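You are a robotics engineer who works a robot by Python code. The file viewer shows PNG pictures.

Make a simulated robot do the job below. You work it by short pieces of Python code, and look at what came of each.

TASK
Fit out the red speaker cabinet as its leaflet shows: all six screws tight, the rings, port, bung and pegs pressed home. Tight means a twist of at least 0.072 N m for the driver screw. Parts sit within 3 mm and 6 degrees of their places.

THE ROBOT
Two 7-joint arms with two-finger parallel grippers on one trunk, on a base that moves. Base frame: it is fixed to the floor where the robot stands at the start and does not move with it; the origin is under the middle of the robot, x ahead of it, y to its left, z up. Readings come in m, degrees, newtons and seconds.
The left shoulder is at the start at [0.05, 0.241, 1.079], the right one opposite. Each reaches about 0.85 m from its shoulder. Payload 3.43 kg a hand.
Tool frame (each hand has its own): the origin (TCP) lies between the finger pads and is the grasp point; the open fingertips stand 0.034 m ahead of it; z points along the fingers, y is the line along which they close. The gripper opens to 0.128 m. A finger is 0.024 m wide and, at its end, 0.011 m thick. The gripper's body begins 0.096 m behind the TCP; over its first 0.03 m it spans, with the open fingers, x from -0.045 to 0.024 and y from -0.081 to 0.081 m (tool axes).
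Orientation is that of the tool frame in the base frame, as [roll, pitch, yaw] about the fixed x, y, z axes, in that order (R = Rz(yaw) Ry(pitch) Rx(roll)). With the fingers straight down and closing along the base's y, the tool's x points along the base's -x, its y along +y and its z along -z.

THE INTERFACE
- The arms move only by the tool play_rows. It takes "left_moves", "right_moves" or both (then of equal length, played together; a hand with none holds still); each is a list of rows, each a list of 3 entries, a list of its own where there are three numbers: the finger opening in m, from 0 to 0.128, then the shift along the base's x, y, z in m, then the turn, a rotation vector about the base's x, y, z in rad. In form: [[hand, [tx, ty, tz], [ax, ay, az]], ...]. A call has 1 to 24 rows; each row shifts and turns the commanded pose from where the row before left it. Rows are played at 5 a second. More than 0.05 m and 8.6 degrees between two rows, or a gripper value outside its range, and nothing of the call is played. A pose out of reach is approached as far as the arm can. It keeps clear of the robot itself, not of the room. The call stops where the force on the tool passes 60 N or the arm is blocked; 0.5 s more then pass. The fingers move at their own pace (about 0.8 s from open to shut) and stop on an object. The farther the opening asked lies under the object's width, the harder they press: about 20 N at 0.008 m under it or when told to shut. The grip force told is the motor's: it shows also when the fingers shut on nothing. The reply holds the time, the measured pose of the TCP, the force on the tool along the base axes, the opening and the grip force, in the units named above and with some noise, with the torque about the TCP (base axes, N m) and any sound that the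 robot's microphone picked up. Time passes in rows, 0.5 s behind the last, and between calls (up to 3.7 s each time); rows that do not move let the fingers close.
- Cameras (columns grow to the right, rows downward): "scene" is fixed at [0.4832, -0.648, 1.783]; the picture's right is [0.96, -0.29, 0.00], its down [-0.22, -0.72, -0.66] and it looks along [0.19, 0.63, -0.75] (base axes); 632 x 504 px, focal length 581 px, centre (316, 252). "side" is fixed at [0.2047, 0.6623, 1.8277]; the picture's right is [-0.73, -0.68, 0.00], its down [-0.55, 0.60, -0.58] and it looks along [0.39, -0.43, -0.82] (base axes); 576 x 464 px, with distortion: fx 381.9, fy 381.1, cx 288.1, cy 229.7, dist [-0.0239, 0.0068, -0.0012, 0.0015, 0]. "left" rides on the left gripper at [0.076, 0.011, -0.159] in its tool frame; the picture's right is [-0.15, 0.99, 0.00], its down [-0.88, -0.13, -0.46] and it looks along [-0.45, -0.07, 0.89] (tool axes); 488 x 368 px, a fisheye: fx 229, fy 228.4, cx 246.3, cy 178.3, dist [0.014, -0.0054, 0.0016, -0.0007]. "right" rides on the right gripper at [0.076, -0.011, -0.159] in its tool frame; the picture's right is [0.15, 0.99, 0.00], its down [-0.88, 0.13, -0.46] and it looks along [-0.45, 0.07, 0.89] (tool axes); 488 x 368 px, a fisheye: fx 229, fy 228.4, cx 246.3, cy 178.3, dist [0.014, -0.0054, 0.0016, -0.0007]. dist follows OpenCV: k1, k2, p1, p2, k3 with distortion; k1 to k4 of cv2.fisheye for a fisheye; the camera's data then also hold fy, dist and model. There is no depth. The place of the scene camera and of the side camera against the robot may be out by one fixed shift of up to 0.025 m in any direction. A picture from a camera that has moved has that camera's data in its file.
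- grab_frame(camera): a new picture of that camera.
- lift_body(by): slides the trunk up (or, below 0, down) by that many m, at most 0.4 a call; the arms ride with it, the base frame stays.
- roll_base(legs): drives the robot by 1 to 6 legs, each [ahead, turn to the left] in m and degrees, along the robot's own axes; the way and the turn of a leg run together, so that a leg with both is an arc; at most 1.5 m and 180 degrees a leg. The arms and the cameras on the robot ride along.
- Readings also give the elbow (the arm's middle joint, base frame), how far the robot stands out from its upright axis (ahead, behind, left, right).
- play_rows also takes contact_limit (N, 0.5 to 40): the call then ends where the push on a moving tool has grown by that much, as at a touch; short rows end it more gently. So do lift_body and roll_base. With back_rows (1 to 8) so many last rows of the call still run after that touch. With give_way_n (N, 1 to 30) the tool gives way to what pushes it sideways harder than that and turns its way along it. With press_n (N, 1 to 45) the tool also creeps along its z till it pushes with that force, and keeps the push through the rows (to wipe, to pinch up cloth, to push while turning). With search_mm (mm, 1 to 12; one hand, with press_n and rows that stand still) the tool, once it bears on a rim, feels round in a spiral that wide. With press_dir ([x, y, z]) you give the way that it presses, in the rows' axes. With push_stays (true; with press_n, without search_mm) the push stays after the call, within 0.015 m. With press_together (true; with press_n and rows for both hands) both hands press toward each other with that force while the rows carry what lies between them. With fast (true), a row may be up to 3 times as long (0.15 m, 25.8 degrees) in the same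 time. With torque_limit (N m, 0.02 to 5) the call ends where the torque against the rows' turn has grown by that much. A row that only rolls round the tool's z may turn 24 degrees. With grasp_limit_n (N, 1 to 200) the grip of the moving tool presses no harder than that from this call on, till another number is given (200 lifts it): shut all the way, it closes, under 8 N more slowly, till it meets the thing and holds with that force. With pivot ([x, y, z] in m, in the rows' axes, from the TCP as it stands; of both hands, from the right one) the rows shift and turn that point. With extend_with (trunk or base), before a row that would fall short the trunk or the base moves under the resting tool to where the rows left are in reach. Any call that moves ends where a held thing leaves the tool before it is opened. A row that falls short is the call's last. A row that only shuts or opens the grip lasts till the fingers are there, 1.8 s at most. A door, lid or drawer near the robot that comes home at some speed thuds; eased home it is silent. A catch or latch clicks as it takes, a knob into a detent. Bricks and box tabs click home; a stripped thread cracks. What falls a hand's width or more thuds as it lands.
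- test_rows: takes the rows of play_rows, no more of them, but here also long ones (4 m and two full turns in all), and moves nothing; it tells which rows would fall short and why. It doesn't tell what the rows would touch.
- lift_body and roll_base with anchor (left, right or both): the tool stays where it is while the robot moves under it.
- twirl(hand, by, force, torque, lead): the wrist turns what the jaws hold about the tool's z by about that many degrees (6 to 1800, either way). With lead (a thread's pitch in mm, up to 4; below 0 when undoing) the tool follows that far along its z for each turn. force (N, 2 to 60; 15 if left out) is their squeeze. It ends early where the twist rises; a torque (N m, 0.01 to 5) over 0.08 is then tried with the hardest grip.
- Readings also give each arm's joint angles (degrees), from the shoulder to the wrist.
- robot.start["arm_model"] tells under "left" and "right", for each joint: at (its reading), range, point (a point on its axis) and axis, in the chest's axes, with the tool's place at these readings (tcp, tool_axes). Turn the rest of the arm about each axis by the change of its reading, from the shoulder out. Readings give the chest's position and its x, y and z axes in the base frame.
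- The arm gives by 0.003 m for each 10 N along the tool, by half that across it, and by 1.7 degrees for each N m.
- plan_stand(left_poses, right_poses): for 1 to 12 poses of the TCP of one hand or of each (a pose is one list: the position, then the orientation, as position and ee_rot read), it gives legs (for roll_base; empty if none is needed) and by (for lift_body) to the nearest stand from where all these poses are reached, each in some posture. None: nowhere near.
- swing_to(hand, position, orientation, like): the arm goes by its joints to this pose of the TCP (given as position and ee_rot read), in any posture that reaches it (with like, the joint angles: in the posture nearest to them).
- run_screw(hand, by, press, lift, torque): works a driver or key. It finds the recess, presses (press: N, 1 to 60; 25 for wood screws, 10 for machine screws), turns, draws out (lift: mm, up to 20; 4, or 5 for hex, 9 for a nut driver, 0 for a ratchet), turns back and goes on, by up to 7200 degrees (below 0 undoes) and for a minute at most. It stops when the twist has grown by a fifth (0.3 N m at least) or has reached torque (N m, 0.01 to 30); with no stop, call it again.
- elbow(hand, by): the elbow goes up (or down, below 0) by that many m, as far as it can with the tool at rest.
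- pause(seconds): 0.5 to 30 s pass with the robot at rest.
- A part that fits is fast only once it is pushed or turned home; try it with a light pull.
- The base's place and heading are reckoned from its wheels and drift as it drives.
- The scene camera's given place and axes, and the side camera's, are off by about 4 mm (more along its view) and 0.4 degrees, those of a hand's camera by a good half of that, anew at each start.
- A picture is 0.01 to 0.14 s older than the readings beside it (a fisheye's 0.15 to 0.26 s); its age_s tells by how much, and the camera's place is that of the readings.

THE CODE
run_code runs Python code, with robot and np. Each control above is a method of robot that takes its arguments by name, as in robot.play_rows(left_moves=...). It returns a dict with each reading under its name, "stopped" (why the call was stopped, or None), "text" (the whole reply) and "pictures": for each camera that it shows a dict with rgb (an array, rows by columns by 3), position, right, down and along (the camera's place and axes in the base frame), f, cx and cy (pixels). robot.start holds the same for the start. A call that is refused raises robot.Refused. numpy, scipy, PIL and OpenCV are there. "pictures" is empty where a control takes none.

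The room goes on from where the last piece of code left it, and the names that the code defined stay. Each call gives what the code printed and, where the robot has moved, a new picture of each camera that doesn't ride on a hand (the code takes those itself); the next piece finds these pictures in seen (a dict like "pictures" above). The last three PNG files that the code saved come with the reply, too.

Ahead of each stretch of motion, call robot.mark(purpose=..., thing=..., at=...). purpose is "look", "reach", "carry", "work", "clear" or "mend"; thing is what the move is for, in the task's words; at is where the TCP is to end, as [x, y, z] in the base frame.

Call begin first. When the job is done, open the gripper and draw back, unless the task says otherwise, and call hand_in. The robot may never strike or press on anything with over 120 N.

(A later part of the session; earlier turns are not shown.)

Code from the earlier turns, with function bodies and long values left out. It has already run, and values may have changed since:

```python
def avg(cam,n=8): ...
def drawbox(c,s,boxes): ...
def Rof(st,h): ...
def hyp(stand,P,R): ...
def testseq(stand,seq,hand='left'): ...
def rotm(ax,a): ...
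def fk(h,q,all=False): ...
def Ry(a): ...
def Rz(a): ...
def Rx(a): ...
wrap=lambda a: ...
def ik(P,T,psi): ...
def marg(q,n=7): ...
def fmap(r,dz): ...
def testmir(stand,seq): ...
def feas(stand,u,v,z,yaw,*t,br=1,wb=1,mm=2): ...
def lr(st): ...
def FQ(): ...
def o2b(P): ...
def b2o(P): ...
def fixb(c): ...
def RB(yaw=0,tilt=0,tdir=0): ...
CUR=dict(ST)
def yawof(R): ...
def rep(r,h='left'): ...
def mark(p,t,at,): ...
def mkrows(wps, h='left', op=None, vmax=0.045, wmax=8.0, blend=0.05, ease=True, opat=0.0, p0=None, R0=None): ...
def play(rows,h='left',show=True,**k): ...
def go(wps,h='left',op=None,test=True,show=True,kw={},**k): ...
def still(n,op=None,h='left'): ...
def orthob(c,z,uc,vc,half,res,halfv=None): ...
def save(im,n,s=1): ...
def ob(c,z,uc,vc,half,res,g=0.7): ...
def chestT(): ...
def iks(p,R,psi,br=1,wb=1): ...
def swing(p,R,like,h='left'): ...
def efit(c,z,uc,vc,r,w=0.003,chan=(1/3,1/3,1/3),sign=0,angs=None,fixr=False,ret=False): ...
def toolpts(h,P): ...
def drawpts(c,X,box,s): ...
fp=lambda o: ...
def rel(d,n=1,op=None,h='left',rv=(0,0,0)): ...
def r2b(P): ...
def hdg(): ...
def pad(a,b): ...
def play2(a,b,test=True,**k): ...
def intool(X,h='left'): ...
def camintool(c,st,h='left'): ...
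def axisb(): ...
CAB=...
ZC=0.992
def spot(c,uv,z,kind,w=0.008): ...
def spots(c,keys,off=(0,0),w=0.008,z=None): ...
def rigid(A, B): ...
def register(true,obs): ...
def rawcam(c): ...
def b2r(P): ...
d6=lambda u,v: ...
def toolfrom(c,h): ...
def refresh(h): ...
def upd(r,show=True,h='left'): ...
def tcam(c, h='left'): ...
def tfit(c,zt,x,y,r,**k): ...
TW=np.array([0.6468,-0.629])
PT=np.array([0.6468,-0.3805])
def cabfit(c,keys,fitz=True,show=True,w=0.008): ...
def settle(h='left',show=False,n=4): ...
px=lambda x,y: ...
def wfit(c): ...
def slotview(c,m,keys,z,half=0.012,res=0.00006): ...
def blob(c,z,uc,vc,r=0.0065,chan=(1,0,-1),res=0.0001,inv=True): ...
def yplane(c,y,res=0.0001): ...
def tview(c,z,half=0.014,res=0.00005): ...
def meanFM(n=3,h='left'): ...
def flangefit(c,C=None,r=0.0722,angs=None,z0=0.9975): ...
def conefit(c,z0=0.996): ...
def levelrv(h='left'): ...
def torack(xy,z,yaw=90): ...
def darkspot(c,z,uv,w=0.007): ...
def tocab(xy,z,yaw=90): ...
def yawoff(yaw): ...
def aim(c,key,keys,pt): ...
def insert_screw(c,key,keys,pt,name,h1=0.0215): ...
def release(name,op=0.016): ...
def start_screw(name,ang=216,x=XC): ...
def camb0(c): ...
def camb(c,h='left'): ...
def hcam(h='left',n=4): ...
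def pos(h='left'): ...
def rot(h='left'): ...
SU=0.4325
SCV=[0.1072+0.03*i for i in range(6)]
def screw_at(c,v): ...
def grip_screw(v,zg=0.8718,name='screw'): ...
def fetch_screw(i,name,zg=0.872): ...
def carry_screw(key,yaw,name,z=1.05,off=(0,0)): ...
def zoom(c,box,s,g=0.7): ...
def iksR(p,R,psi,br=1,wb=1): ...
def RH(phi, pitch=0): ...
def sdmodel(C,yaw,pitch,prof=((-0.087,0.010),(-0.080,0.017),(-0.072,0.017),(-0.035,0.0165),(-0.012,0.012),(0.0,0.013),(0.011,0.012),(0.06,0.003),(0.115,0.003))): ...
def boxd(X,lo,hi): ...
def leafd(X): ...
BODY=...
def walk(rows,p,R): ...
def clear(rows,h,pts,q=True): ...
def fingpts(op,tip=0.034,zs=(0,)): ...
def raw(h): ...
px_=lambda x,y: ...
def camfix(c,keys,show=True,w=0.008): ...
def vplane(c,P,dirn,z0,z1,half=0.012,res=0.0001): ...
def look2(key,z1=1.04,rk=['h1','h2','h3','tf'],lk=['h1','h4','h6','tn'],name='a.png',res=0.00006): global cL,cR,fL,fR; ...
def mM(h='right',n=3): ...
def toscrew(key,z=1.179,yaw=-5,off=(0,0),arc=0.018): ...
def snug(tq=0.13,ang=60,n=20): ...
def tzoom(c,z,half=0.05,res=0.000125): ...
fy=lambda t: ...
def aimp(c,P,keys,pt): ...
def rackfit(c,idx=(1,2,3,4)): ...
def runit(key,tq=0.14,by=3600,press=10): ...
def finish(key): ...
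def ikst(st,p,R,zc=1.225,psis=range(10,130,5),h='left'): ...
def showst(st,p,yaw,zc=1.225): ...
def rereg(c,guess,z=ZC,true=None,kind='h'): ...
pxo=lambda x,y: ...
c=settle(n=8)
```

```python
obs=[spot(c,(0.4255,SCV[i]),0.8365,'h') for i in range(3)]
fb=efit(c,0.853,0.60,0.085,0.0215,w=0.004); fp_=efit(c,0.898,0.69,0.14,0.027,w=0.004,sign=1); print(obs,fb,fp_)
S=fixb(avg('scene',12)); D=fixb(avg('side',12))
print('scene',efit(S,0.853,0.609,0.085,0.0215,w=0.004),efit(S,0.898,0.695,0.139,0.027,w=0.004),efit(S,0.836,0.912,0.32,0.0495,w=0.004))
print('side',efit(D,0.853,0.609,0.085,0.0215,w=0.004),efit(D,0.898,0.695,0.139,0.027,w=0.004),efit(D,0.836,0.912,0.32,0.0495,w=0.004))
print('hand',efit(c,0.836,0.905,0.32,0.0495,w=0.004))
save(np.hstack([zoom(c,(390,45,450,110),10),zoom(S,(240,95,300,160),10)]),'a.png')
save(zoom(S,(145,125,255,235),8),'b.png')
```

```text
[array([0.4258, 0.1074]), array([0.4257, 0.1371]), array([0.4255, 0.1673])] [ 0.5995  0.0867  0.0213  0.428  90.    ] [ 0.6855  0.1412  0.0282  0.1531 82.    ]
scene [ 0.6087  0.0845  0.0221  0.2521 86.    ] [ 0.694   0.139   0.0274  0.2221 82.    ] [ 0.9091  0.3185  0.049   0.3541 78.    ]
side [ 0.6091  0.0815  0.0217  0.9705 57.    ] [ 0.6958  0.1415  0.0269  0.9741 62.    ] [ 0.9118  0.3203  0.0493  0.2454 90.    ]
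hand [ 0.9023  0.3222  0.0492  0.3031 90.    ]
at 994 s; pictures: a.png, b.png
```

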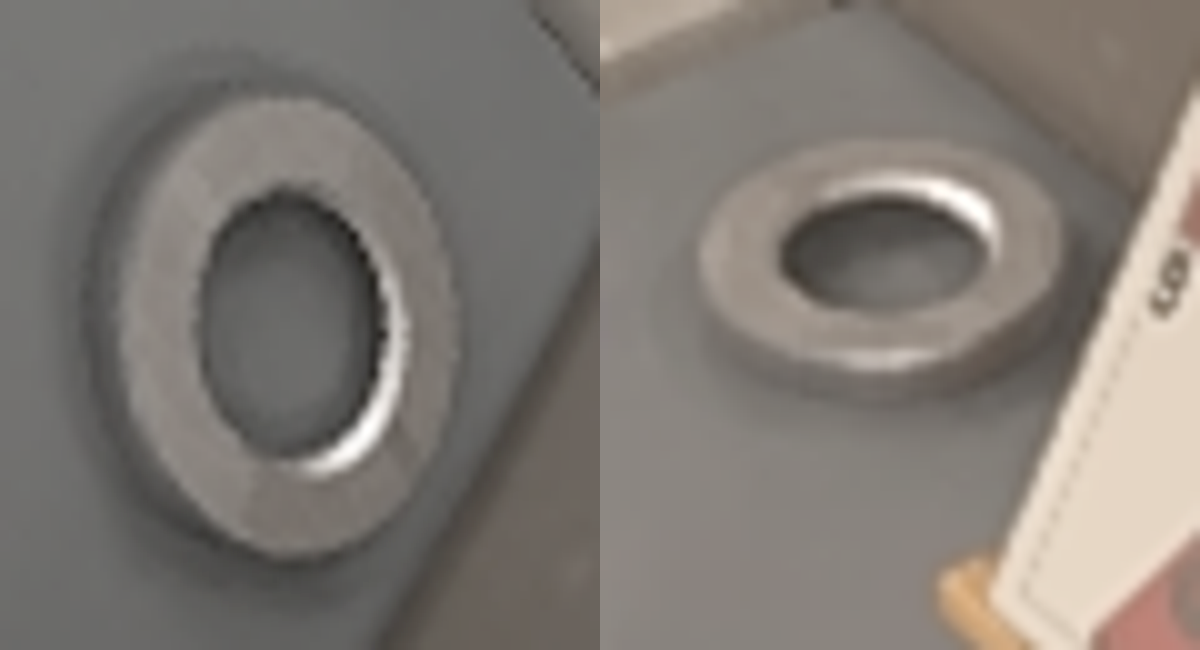

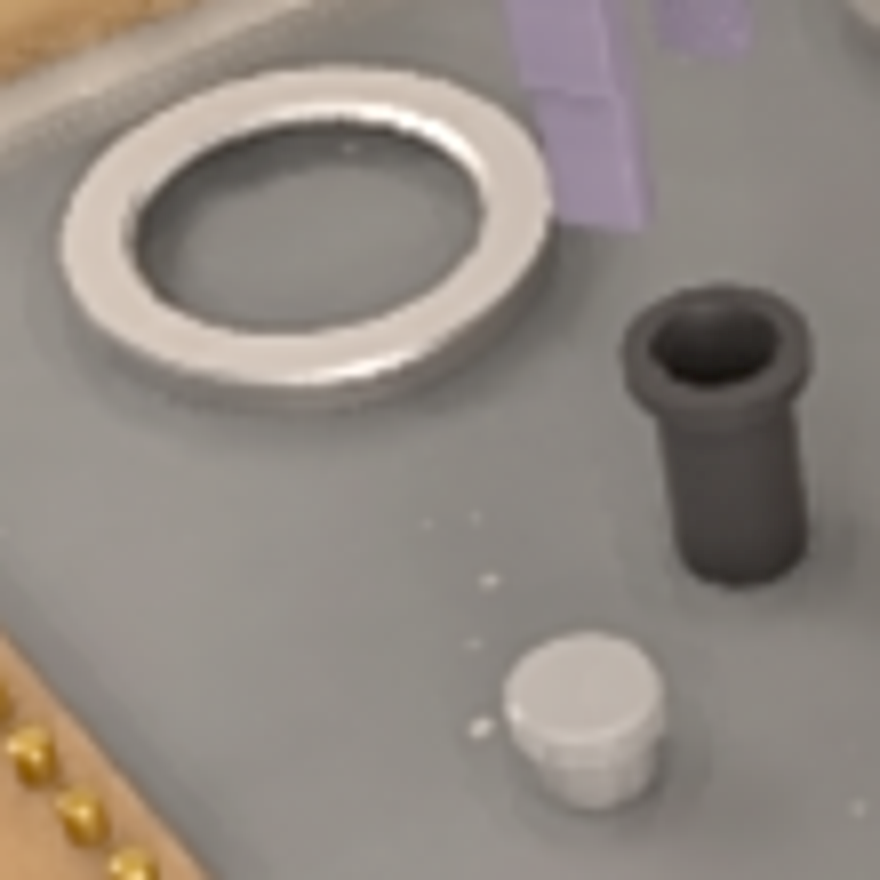

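```python
register([(SU,SCV[i]) for i in range(3)]+[(0.609,0.085),(0.695,0.139),(0.911,0.3197)],obs+[fb[:2],fp_[:2],(0.9023,0.3222)]); print(axisb(),pos())
SR=np.array([0.911,0.3197]); y0=yawof(rot())[2]
wps=[((0.77,0.25,1.0),RB(-12)),((0.905,0.318,0.935),RB(9)),((*SR,0.895),RB(9))]
rows=mkrows(wps,op=0.118,blend=0.06); clear(rows,'left',np.array([[0,0.075,0.034],[0,-0.075,0.034]]))
mark('reach','small trim ring',(*SR,0.86))
r=go(wps,op=0.118,blend=0.06)
c=settle(n=12); save(c['rgb'],'a.png',2)
```

```text
reg 0.2891790061309145 [-0.0072 -0.0018] res mm [[-1.1, 0.1], [-1.1, 0.4], [-1.1, 0.2], [1.9, -0.5], [1.5, -0.6], [-0.1, 0.2]] {'o': array([0.0045, 0.0151, 0.    ]), 'th': np.float64(17.837256636090757)}
(array([0.1554, 0.2092]), np.float64(-89.63725663609075)) [0.6421 0.058  1.085 ]
0 [0.642 0.058 1.085] cab body 0.371 obj 0.360 | leaf 0.136 0.108 [-104.   46.  117.  133.  -71.   95. -141.]
1 [0.654 0.076 1.077] cab body 0.381 obj 0.373 | leaf 0.125 0.108 [-102.   42.  114.  133.  -73.   95. -142.]
2 [0.676 0.109 1.062] cab body 0.402 obj 0.397 | leaf 0.116 0.121 [-100.   36.  108.  131.  -76.   94. -144.]
3 [0.698 0.142 1.048] cab body 0.425 obj 0.424 | leaf 0.114 0.125 [ -98.   31.  102.  128.  -80.   93. -146.]
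4 [0.72  0.176 1.033] cab body 0.452 obj 0.451 | leaf 0.113 0.100 [ -96.   27.   98.  124.  -83.   91. -147.]
5 [0.743 0.209 1.018] cab body 0.481 obj 0.481 | leaf 0.102 0.093 [ -94.   24.   95.  118.  -85.   90. -148.]
6 [0.768 0.239 1.003] cab body 0.512 obj 0.508 | leaf 0.101 0.102 [ -93.   24.   91.  112.  -87.   89. -149.]
7 [0.799 0.263 0.986] cab body 0.541 obj 0.533 | leaf 0.118 0.126 [ -91.   25.   89.  103.  -89.   88. -149.]
8 [0.833 0.282 0.97 ] cab body 0.559 obj 0.557 | leaf 0.140 0.157 [ -89.   29.   86.   93.  -91.   87. -150.]
9 [0.868 0.299 0.953] cab body 0.579 obj 0.582 | leaf 0.158 0.194 [ -87.   34.   84.   81.  -91.   85. -152.]
10 [0.901 0.316 0.933] cab body 0.601 obj 0.609 | leaf 0.177 0.236 [ -85.   39.   81.   68.  -92.   84. -153.]
11 [0.909 0.319 0.908] cab body 0.605 obj 0.615 | leaf 0.186 0.252 [ -81.   41.   78.   64.  -93.   81. -156.]
12 [0.911 0.32  0.895] cab body 0.606 obj 0.616 | leaf 0.189 0.258 [ -80.   42.   76.   62.  -94.   80. -156.]
NOT PLAYED left hand would fall short: row 4, 5, 6, 7 (row 4: joint 2, 6 at its end (1 is at the shoulder); short by 0.026 m and 4.0 degrees; another posture of the arm reaches the last pose; with extend_with the robot looks for a place from which the rows are in reach)
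at 994 s; pictures: scene, side, a.png
```

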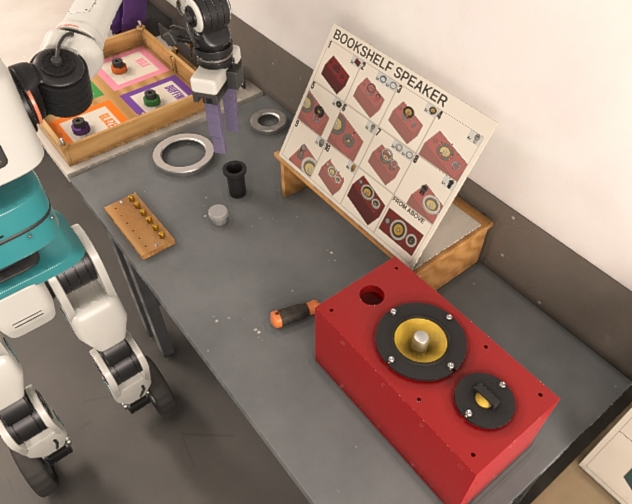

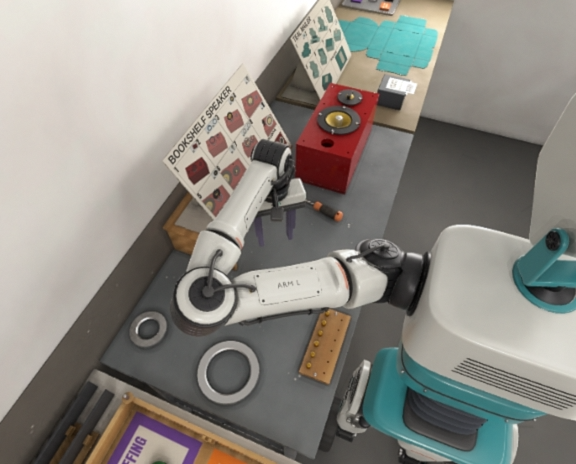

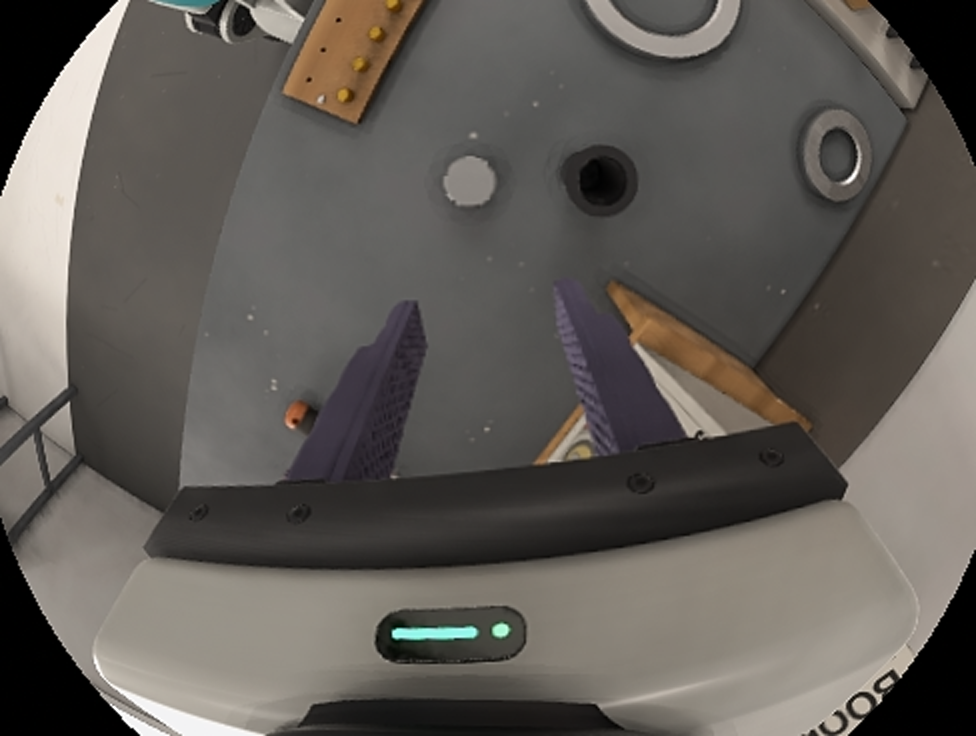

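```python
wps=[((0.765,0.135,1.065),RB(-28)),((0.86,0.25,0.99),RB(-5)),((0.908,0.317,0.93),RB(9)),((*SR,0.895),RB(9))]
rows=mkrows(wps,op=0.118,blend=0.06,opat=1.3); clear(rows,'left',np.array([[0,0.045,0.034],[0,-0.045,0.034],[0,-0.045,-0.03]]))
print(robot.test_rows(left_moves=rows)['text'])
```

```text
0 [0.642 0.058 1.085] cab body 0.371 obj 0.378 | leaf 0.136 0.124 [-104.   46.  117.  133.  -71.   95. -141.]
1 [0.662 0.07  1.082] cab body 0.378 obj 0.387 | leaf 0.120 0.111 [-103.   43.  115.  131.  -73.   95. -142.]
2 [0.697 0.093 1.076] cab body 0.393 obj 0.404 | leaf 0.098 0.097 [-102.   40.  111.  125.  -75.   95. -144.]
3 [0.733 0.115 1.07 ] cab body 0.409 obj 0.423 | leaf 0.085 0.090 [-101.   38.  107.  119.  -78.   95. -146.]
4 [0.765 0.141 1.059] cab body 0.429 obj 0.444 | leaf 0.069 0.063 [-100.   37.  103.  113.  -80.   94. -146.]
5 [0.793 0.169 1.043] cab body 0.455 obj 0.471 | leaf 0.056 0.064 [ -98.   36.   99.  107.  -83.   93. -148.]
6 [0.817 0.198 1.024] cab body 0.485 obj 0.501 | leaf 0.051 0.091 [ -95.   35.   95.  101.  -85.   91. -149.]
7 [0.841 0.227 1.005] cab body 0.515 obj 0.534 | leaf 0.081 0.120 [ -93.   36.   92.   94.  -87.   90. -150.]
8 [0.864 0.256 0.983] cab body 0.541 obj 0.567 | leaf 0.117 0.156 [ -91.   36.   88.   86.  -89.   88. -151.]
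9 [0.885 0.284 0.959] cab body 0.568 obj 0.600 | leaf 0.144 0.196 [ -88.   38.   85.   77.  -91.   86. -153.]
10 [0.904 0.312 0.933] cab body 0.597 obj 0.633 | leaf 0.174 0.237 [ -85.   40.   81.   67.  -92.   84. -154.]
11 [0.91  0.319 0.908] cab body 0.605 obj 0.642 | leaf 0.186 0.253 [ -81.   41.   78.   63.  -93.   81. -156.]
12 [0.911 0.32  0.895] cab body 0.606 obj 0.643 | leaf 0.189 0.257 [ -80.   42.   76.   62.  -94.   80. -156.]
every row is in reach
at 994 s; pictures: scene, side
```

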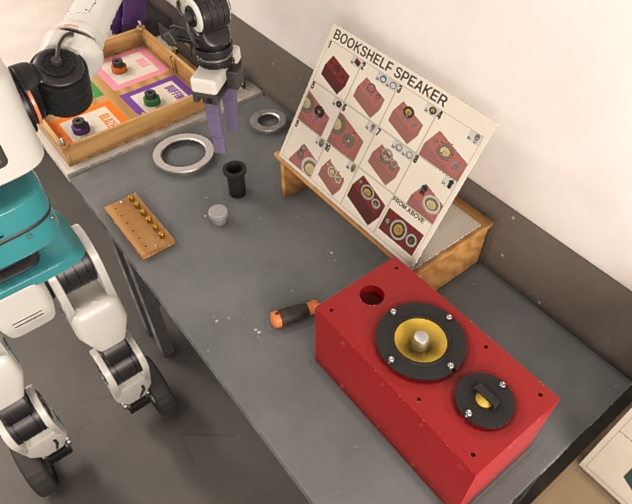

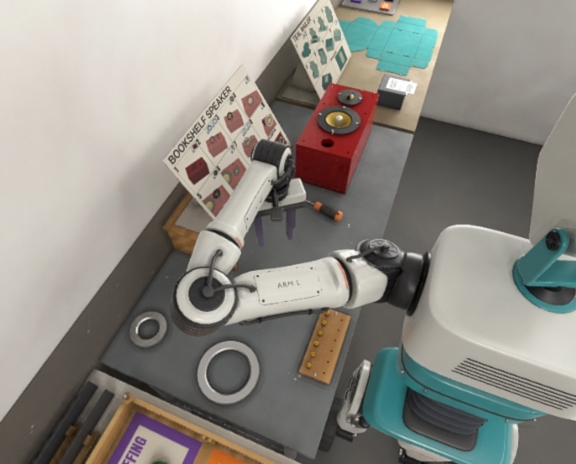

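```python
mark('reach','small trim ring',(*SR,0.86))
r=go(wps,op=0.118,blend=0.06,opat=1.3,vmax=0.04)
c=settle(n=12); save(c['rgb'],'a.png',2)
fo=efit(c,0.836,*SR,0.0495,w=0.004,angs=np.r_[np.arange(-50,70,3)]+9); fi=efit(c,0.836,*SR,0.0285,w=0.004); print(fo,fi)
save(ob(c,0.836,*SR,0.09,0.0002),'b.png')
```

```text
t 997.3 stop: None | p [0.9117 0.3186 0.8951] rpy [ 0.  -0.2  8.8] open 0.1179 grip 0.0 F [0.2 0.  0.1] M [ 0.016 -0.047  0.   ] 
   q [92.8, 136.7, -108.7, 62.4, -83.9, 74.0, -156.2] elb [0.62 0.37 1.21] chest [0.1585 0.2103 1.2279]
   * left joints allow a turn about the tool's z of : [10.0, -360.0]
   * stops so far : 1
[ 0.9118  0.319   0.0491  0.141  40.    ] [ 0.9111  0.3191  0.0285  0.1072 90.    ]
at 998 s; pictures: scene, side, a.png, b.png
```

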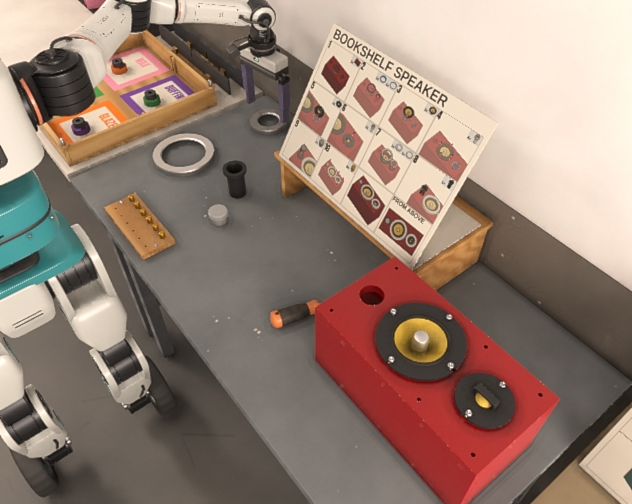

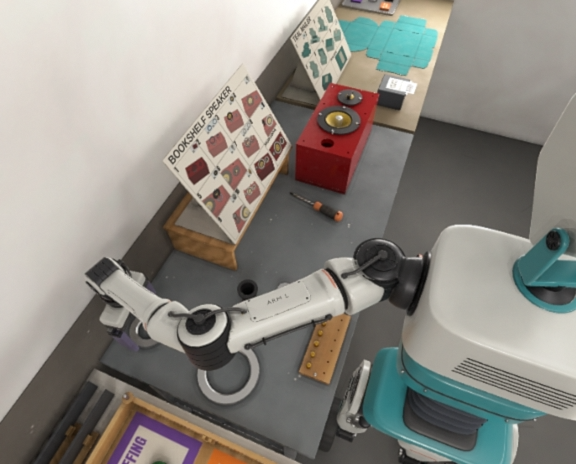

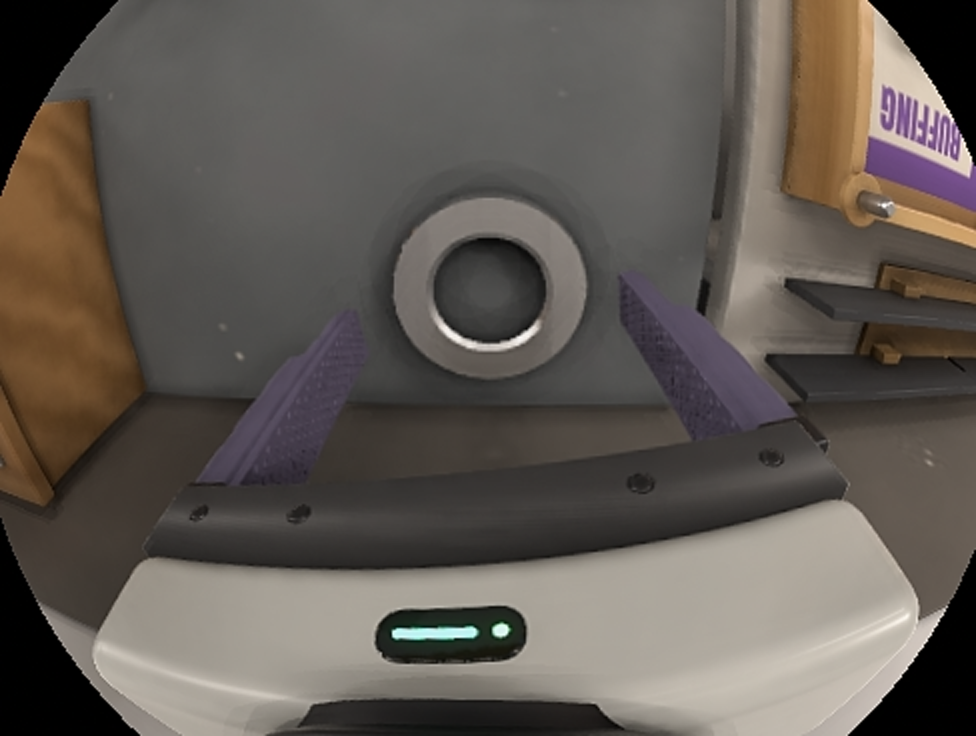

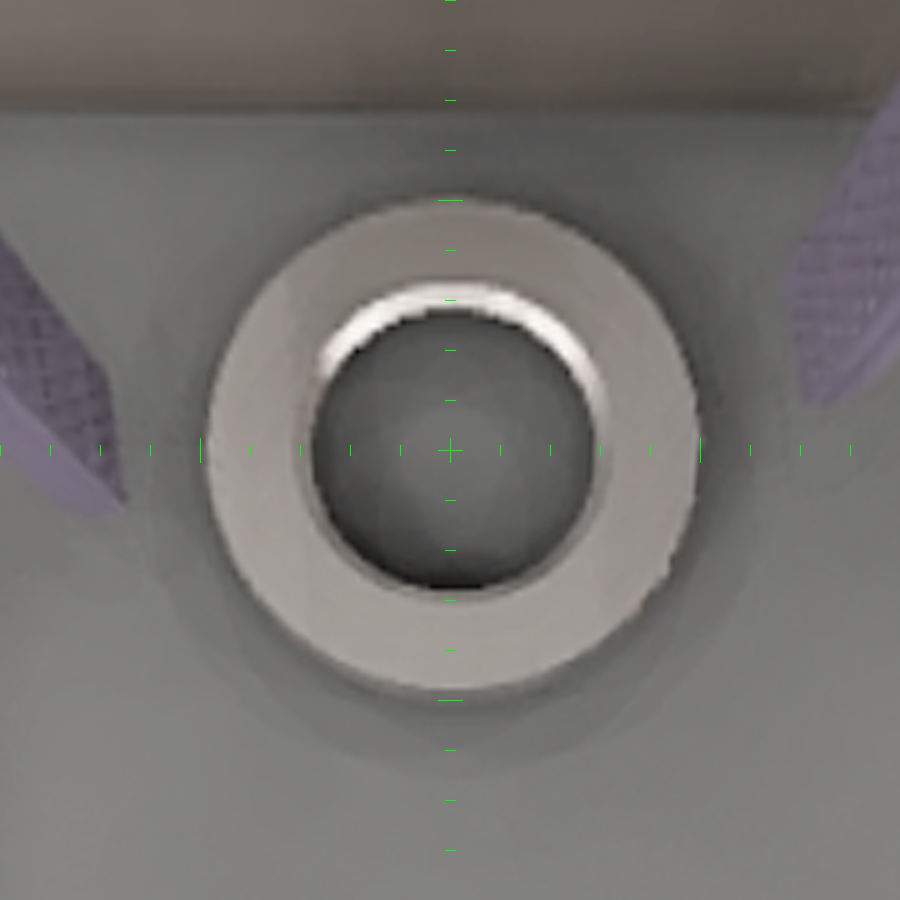

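```python
G=np.array([0.9114,0.319,0.857]); d=G-pos()
r=play(rel(d*0.75,3,op=0.112)+rel(d*0.25,3,op=0.112),contact_limit=4)
if not r['stopped']: r=play(still(2,op=0.0))
c=hcam(n=12); ZT_SR=pos()[2]-0.836
print(ZT_SR,tfit(c,ZT_SR,0,0,0.0491,angs=np.r_[np.arange(-60,60,3),np.arange(135,225,3)]),tfit(c,ZT_SR,0,0,0.0285))
save(tzoom(c,ZT_SR,0.07,0.000175),'a.png'); cSR=c
```

```text
t 999.9 stop: None | p [0.9112 0.3193 0.8567] rpy [-0.1 -0.2  8.8] open 0.1121 grip 0.1 F [0.5 0.2 0.7] M [ 0.022 -0.028  0.03 ] 
   q [97.7, 135.5, -115.0, 59.1, -84.6, 70.2, -157.4] elb [0.63 0.37 1.19] chest [0.1587 0.2103 1.2279]
   * left joints allow a turn about the tool's z of : [10.0, -330.0]
   * stops so far : 1
t 1001.0 stop: None | p [0.9112 0.3192 0.8567] rpy [-0.1 -0.2  8.8] open 0.0988 grip 19.8 F [-0.2 -0.4  0.9] M [0.016 0.016 0.   ] 
   q [97.7, 135.5, -115.0, 59.1, -84.6, 70.1, -157.4] elb [0.63 0.37 1.19] chest [0.1586 0.2104 1.2279]
   * left_mean force : [0.13, 0.13, 0.22]
   * right_mean force : [0.01, -0.12, 0.2]
   * left joints allow a turn about the tool's z of : [10.0, -330.0]
   * stops so far : 1
0.020731179651325315 [-0.001  -0.      0.049   0.0997 70.    ] [ 0.0002  0.0002  0.0285  0.1044 90.    ]
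at 1001 s; pictures: scene, side, a.png
```

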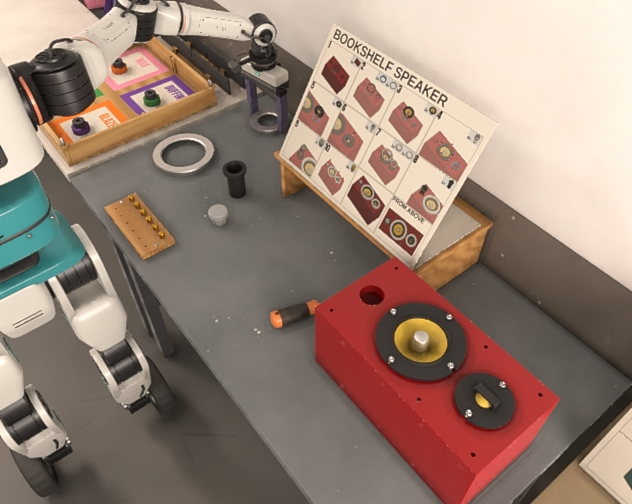

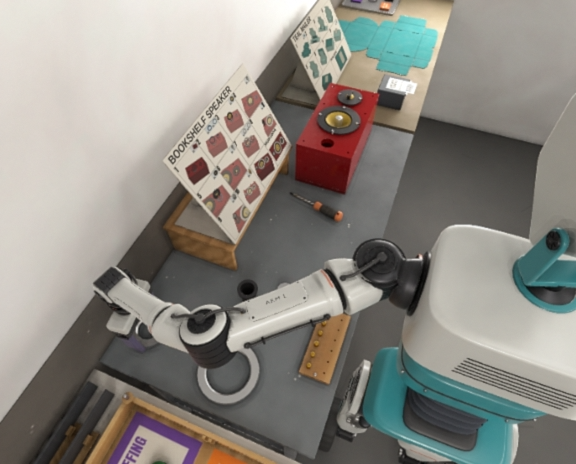

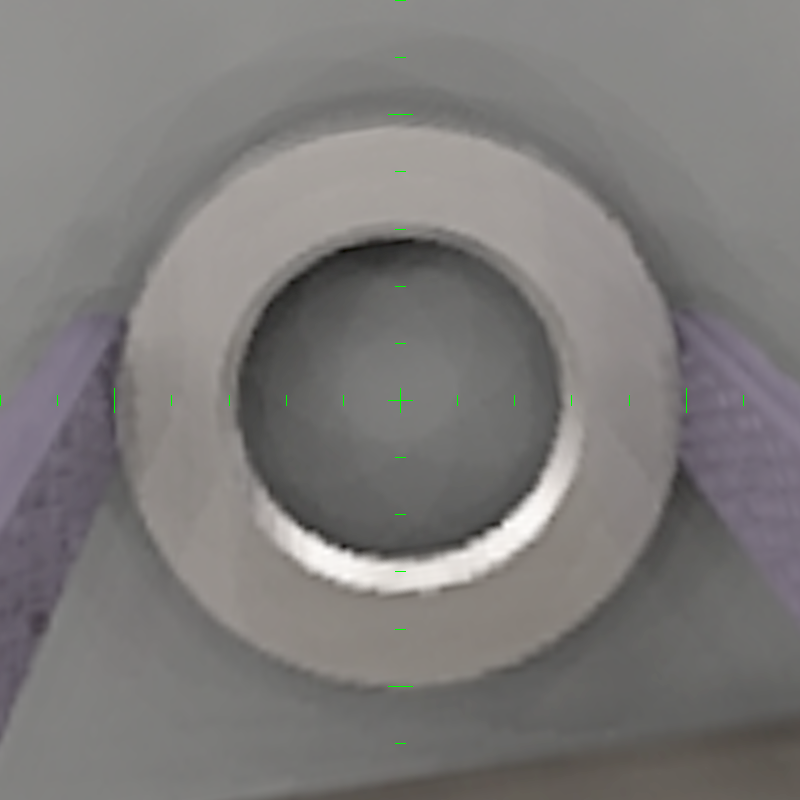

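```python
p=pos()
wps=[((p[0]-0.003,p[1]-0.002,0.92),None),((0.855,0.25,0.99),RB(9)),((0.75,0.14,1.065),RB(22)),((0.642,0.058,1.085),RB(90))]
SRP=np.array([[0.05*np.cos(a),0.05*np.sin(a),0.035] for a in np.radians(np.arange(0,360,30))]+[[x,s*0.066,z] for x in(-0.012,0.012) for s in(-1,1) for z in(0.03,-0.03,-0.09)]+[[0,s*0.092,-0.1] for s in(-1,1)])
rows=mkrows(wps,blend=0.05,vmax=0.04); clear(rows,'left',SRP); print(robot.test_rows(left_moves=rows)['text'])
for st in [(0.18,-0.39,-35),(0.175,-0.39,-40),(0.17,-0.40,-40)]:
    print(st)
    for nm,P_,yaw in [('ring',(0.63,0.282,0.86),62),('h6',(0.7203,-0.6727,1.04),90),('h6',(0.7203,-0.6727,1.075),90),('peg5',(0.4745,0.2572,0.875),90),('peg0',(0.4745,0.107,0.875),90),('port',(0.695,0.139,0.92),60),('PT',(*PT,1.11),60),('h1',(*CAB['h1'],1.04),90)]:
        o=ikst(st,P_,RB(yaw),psis=(70,80,90,100)); print('  ',nm,None if not o else max(o,key=lambda x:x[3]))
```

```text
0 [0.911 0.319 0.857] cab body 0.605 obj 0.600 | leaf 0.196 0.214 [ -74.   42.   71.   59.  -96.   76. -158.]
1 [0.91  0.319 0.878] cab body 0.604 obj 0.600 | leaf 0.191 0.207 [ -77.   42.   74.   61.  -95.   78. -156.]
2 [0.905 0.313 0.916] cab body 0.598 obj 0.593 | leaf 0.178 0.189 [ -82.   40.   79.   66.  -93.   82. -154.]
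3 [0.889 0.293 0.945] cab body 0.577 obj 0.572 | leaf 0.153 0.157 [ -86.   38.   83.   75.  -92.   84. -148.]
4 [0.87  0.27  0.969] cab body 0.552 obj 0.547 | leaf 0.127 0.124 [ -89.   36.   86.   83.  -90.   87. -142.]
5 [0.85  0.245 0.991] cab body 0.528 obj 0.522 | leaf 0.103 0.092 [ -92.   35.   89.   91.  -89.   88. -135.]
6 [0.827 0.221 1.01 ] cab body 0.504 obj 0.499 | leaf 0.082 0.066 [ -94.   34.   93.   98.  -87.   90. -126.]
7 [0.803 0.195 1.027] cab body 0.481 obj 0.476 | leaf 0.070 0.052 [ -96.   34.   96.  104.  -85.   91. -116.]
8 [0.779 0.17  1.044] cab body 0.460 obj 0.449 | leaf 0.053 0.040 [ -98.   34.   99.  110.  -82.   93. -107.]
9 [0.753 0.145 1.059] cab body 0.440 obj 0.424 | leaf 0.055 0.028 [-99.  35. 103. 115. -80.  94. -97.]
10 [0.739 0.133 1.065] cab body 0.432 obj 0.414 | leaf 0.063 0.029 [-100.   36.  105.  118.  -78.   94.  -86.]
11 [0.727 0.123 1.068] cab body 0.427 obj 0.408 | leaf 0.070 0.033 [-101.   37.  107.  120.  -78.   94.  -75.]
12 [0.715 0.114 1.071] cab body 0.423 obj 0.403 | leaf 0.075 0.039 [-101.   37.  108.  122.  -77.   95.  -65.]
13 [0.703 0.104 1.074] cab body 0.420 obj 0.399 | leaf 0.081 0.046 [-101.   38.  109.  125.  -76.   95.  -54.]
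14 [0.691 0.095 1.076] cab body 0.419 obj 0.390 | leaf 0.090 0.055 [-102.   39.  111.  127.  -75.   95.  -43.]
15 [0.678 0.086 1.078] cab body 0.418 obj 0.381 | leaf 0.099 0.064 [-102.   41.  112.  129.  -74.   95.  -31.]
16 [0.666 0.076 1.081] cab body 0.415 obj 0.374 | leaf 0.110 0.075 [-103.   42.  114.  130.  -73.   95.  -20.]
17 [0.654 0.067 1.083] cab body 0.407 obj 0.364 | leaf 0.121 0.086 [-104.   44.  116.  132.  -72.   95.   -9.]
18 [0.646 0.061 1.084] cab body 0.402 obj 0.357 | leaf 0.128 0.094 [-104.   45.  117.  133.  -71.   95.   -1.]
19 [0.642 0.058 1.085] cab body 0.400 obj 0.355 | leaf 0.132 0.098 [-104.   46.  117.  133.  -71.   95.    2.]
every row is in reach
(0.18, -0.39, -35)
   ring (80, -1, [110, 117, -121, 38, -85, 75, -160], 12)
   h6 (70, 1, [102, 5, -108, 44, -70, 87, -18], 27)
   h6 (70, 1, [105, 4, -107, 42, -68, 91, -19], 24)
   peg5 None
   peg0 None
   port (70, -1, [78, 118, -100, 77, -79, 71, -128], 28)
   PT (70, -1, [-34, 124, 47, 117, -63, 84, -37], 23)
   h1 (70, 1, [142, 61, -136, 137, -72, 75, 9], 7)
(0.175, -0.39, -40)
   ring (80, -1, [110, 119, -120, 30, -84, 75, -166], 6)
   h6 (70, 1, [104, 15, -109, 54, -70, 86, -14], 29)
   h6 (70, 1, [107, 14, -109, 52, -68, 89, -15], 25)
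   peg5 None
   peg0 None
   port (70, -1, [80, 124, -103, 75, -79, 72, -131], 22)
   PT (70, -1, [-21, 120, 33, 121, -62, 84, -37], 23)
   h1 (70, -1, [-22, 115, 28, 140, -72, 75, 8], 4)
(0.17, -0.4, -40)
   ring None
   h6 (70, 1, [104, 17, -110, 56, -70, 85, -14], 29)
   h6 (70, 1, [107, 16, -109, 54, -68, 89, -15], 26)
   peg5 None
   peg0 None
   port (70, -1, [81, 123, -103, 72, -78, 72, -133], 24)
   PT (70, -1, [-18, 119, 29, 121, -62, 84, -39], 23)
   h1 (70, -1, [-16, 114, 22, 140, -72, 75, 6], 3)
at 1001 s; pictures: scene, side
```

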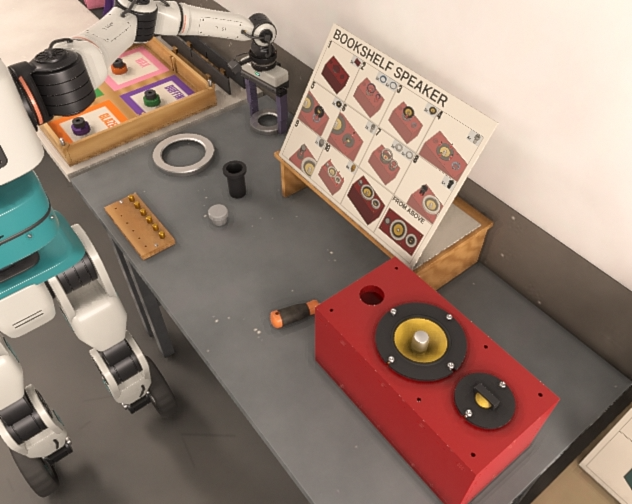

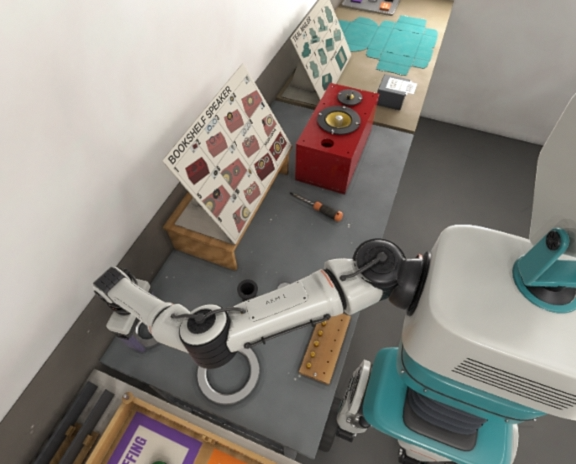

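```python
def best(st,P_,yaws,zc=1.228,psis=(30,45,60,75,90),tilt=0,tdir=0):
    b=(-99,)
    for yaw in yaws:
        for psi,br,q,mg in ikst(st,P_,RB(yaw,tilt,tdir),zc,psis):
            if mg>b[0]: b=(mg,psi,yaw,q)
    return b
res=[]
for u in (0.17,0.185):
  for v in np.arange(-0.48,-0.35,0.02):
    for hd in range(-40,-9,5):
        st=(u,v,hd); sh=np.array([u,v])+Rz(np.radians(hd))[:2,:2]@[0.047,0.238]
        dn=(sh-[0.661,0.341]); dn/=np.linalg.norm(dn); PR_=np.array([0.661,0.341])+0.0665*dn
        yr=np.degrees(np.arctan2(-dn[1],-dn[0]))+90
        t=[best(st,(*PR_,0.862),(yr,))[0],best(st,(0.7203,-0.6727,1.06),(90,))[0],best(st,(0.4745,0.107,0.875),(90,),psis=(60,75,90))[0],best(st,(0.4745,0.257,0.875),(90,),psis=(60,75,90))[0],best(st,(*CAB['h1'],1.04),(90,))[0]]
        res.append((min(t),min(t[1:]),np.round(st,3).tolist(),t))
for x in sorted(res,key=lambda x:-x[0])[:6]: print(x)
print()
for x in sorted(res,key=lambda x:-x[1])[:6]: print(x)
```

```text
(8, 8, [0.185, -0.42, -25.0], [23, 14, 8, 18, 11])
(3, 3, [0.17, -0.4, -30.0], [16, 17, 3, 12, 12])
(-99, -99, [0.17, -0.48, -40.0], [-99, 28, -99, 11, -99])
(-99, -99, [0.17, -0.48, -35.0], [-99, 27, -99, 19, -99])
(-99, 5, [0.17, -0.48, -30.0], [-99, 28, 6, 23, 5])
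(-99, 9, [0.17, -0.48, -25.0], [-99, 27, 13, 26, 9])

(-99, 14, [0.17, -0.48, -20.0], [-99, 19, 20, 28, 14])
(-99, 13, [0.17, -0.46, -20.0], [-99, 13, 19, 30, 15])
(-99, 12, [0.185, -0.46, -20.0], [-99, 16, 17, 29, 12])
(-99, 11, [0.17, -0.46, -25.0], [-99, 24, 12, 25, 11])
(-99, 11, [0.17, -0.44, -25.0], [-99, 18, 11, 22, 12])
(-99, 11, [0.185, -0.48, -20.0], [-99, 21, 18, 29, 11])
at 1001 s; pictures: none, as the robot has not moved
```

```python
for w3,y3 in (((0.745,0.16,1.065),0),((0.75,0.15,1.065),0),((0.75,0.14,1.065),0)):
    wps=[((p[0]-0.003,p[1]-0.002,0.92),None),((0.855,0.255,0.99),RB(6)),(w3,RB(y3)),((0.68,0.09,1.08),RB(35)),((0.642,0.05,1.085),RB(90))]
    rows=mkrows(wps,blend=0.04,vmax=0.04); t=robot.test_rows(left_moves=rows[:24])['text']
    dmin=min(min(leafd(p_+R_.apply(SRP)).min(),leafd(p_+R_.apply(BODY)).min()) for p_,R_ in walk(rows,pos(),rot())); print(w3,len(rows),round(dmin,3),t[:150])
    if 'every row' in t: break
if 'every row' in t and dmin>0.035:
    mark('carry','small trim ring',(*TW,1.04))
    r=go(wps,blend=0.04,vmax=0.04)
    c=settle(n=8); print(tfit(c,ZT_SR,0,0,0.0491,angs=np.r_[np.arange(-60,60,3),np.arange(135,225,3)]),tfit(c,ZT_SR,0,0,0.0285)); save(c['rgb'],'a.png',2); print(CUR['stands out'])
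```

```text
(0.745, 0.16, 1.065) 22 0.051 every row is in reach
t 1006.3 stop: None | p [0.6424 0.0513 1.0855] rpy [ 0.1  0.2 90. ] open 0.0988 grip 20.0 F [ 0.2 -0.2 -1.4] M [ 0.006  0.019 -0.01 ] 
   q [75.0, 132.4, -62.4, 132.6, -71.4, 94.9, 3.3] elb [0.64 0.35 1.29] chest [0.157  0.2102 1.2281]
   * left joints allow a turn about the tool's z of : [180.0, -180.0]
   * stops so far : 1
[-0.0002  0.0002  0.0497  0.1903 70.    ] [ 0.0003  0.0003  0.0286  0.1128 85.    ]
[0.351, 0.28, 0.55, 0.6]
at 1007 s; pictures: scene, side, a.png
```

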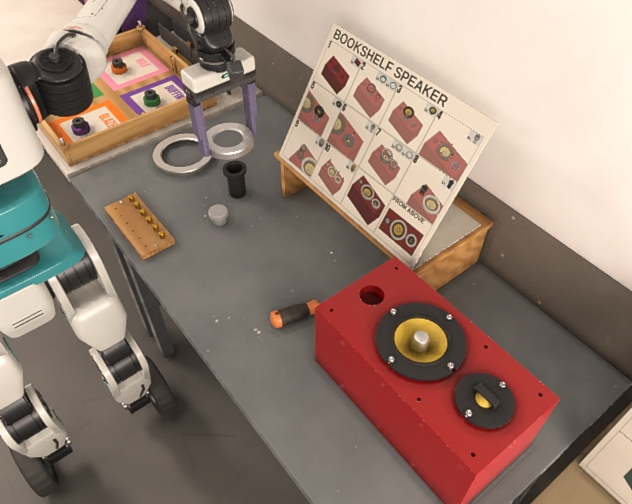

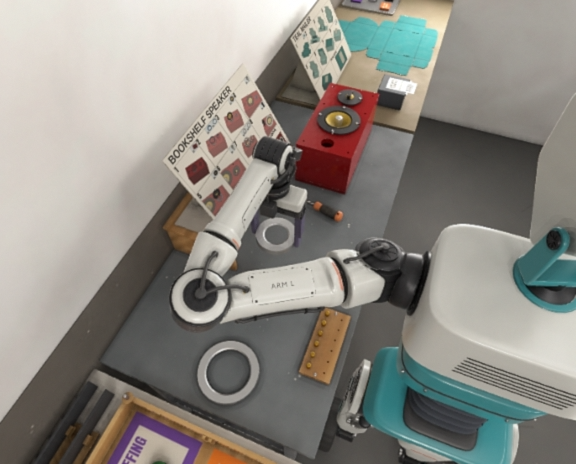

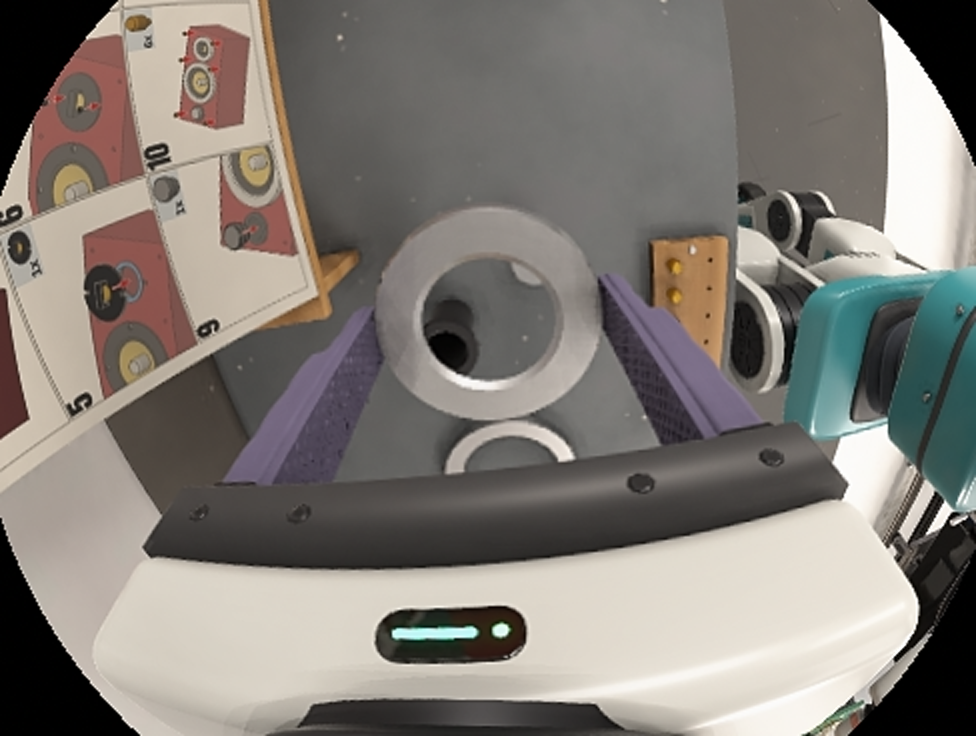

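```python
mark('carry','small trim ring',(0.645,-0.52,1.085))
r=upd(robot.roll_base(legs=[[0.574,0.0]])); print(axisb())
c=settle(n=8); save(c['rgb'],'a.png',2); save(ob(c,ZC,0.65,-0.52,0.22,0.0005),'b.png')
```

```text
t 1010.2 stop: None | p [ 0.6487 -0.5212  1.086 ] rpy [ 0.1  0.2 90.5] open 0.0988 grip 20.2 F [-0.8 -0.1  0.1] M [ 0.003 -0.022  0.06 ] 
   q [75.1, 132.5, -62.4, 132.6, -71.4, 94.9, 3.2] elb [ 0.64 -0.22  1.29] chest [ 0.1616 -0.3633  1.2285]
   * stops so far : 1
(array([ 0.1602, -0.3641]), np.float64(-89.33725663609076))
at 1011 s; pictures: scene, side, a.png, b.png
```

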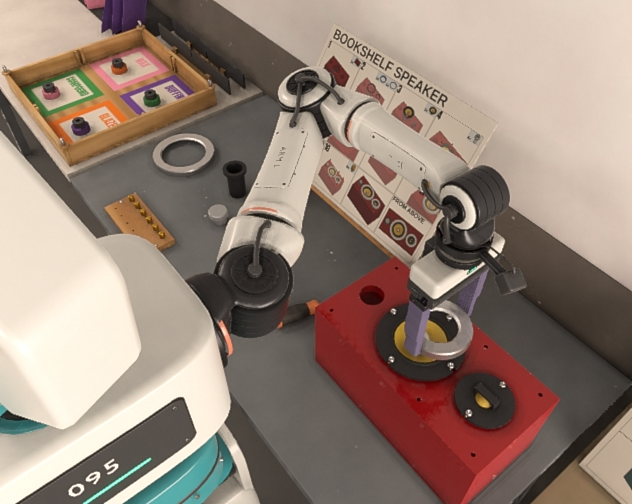

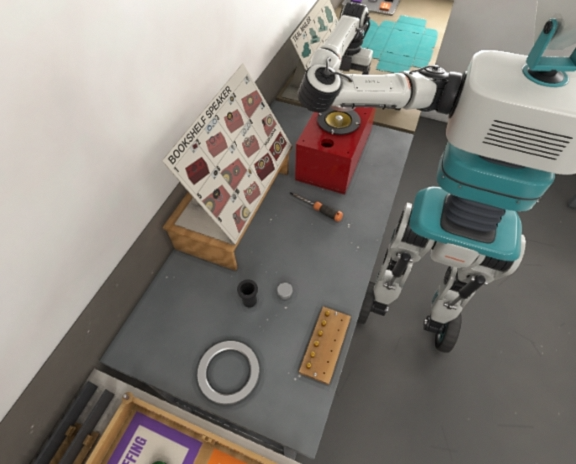

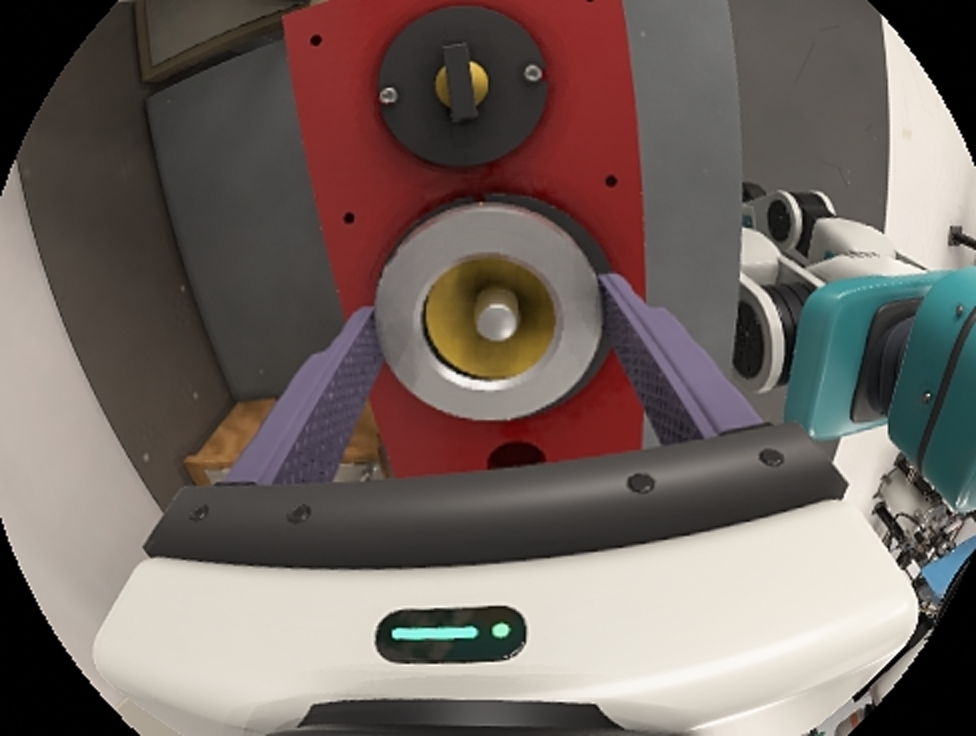

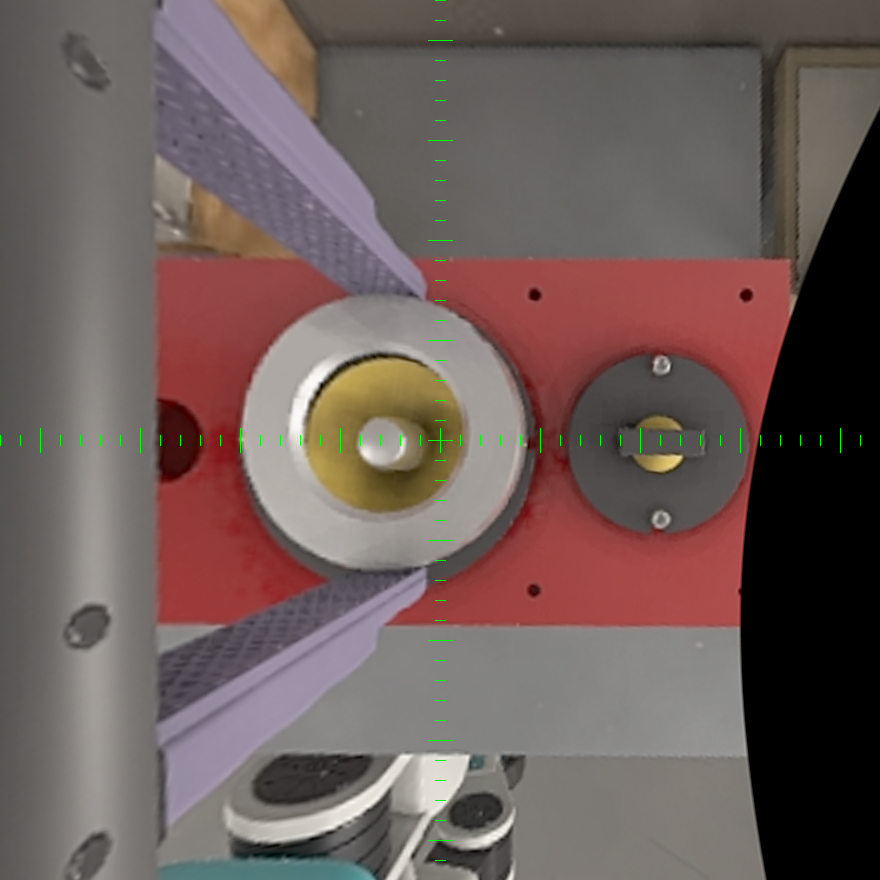

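```python
c=hcam(n=16); c=rereg(c,{'h4':pxo(534,294),'h6':pxo(746,295),'h3':pxo(534,590)}); c=hcam(n=16)
f=camfix(c,['h3','h4','h6'])
for ch in ((1,-1,0),(1,0,0),(1/3,1/3,1/3)): print(efit(f,ZC+0.005,*TW,0.044,chan=ch,angs=np.r_[np.arange(10,172,3),np.arange(190,250,3),np.arange(290,352,3)]))
print('dome',efit(f,ZC+0.005,*TW,0.0136,chan=(1,0,-1),sign=-1,angs=np.r_[np.arange(-50,50,4),np.arange(130,230,4)]))
save(ob(f,ZC+0.005,*TW,0.055,0.000125),'a.png')
```

```text
reg -0.1144934210918417 [0.0034 0.0015] res mm [[-0.3, -0.1], [-0.3, 0.3], [0.6, -0.2]] {'o': array([0.0073, 0.0175, 0.    ]), 'th': np.float64(17.722763214998917)}
(array([ 0.1577, -0.3658]), np.float64(-89.22276321499892))
cab du,dv mm [-0.19  0.03] deg 0.003 dz 1.29 {'h3': [-0.05, -0.0], 'h4': [0.05, 0.07], 'h6': [-0.01, -0.07]}
[ 0.6461 -0.6282  0.0441  0.0597 95.    ]
[ 0.6461 -0.6281  0.0453  0.4081 95.    ]
[ 0.6459 -0.6285  0.0438  0.2427 83.    ]
dome [ 0.6461 -0.6285  0.0134  0.055  50.    ]
at 1011 s; pictures: a.png
```

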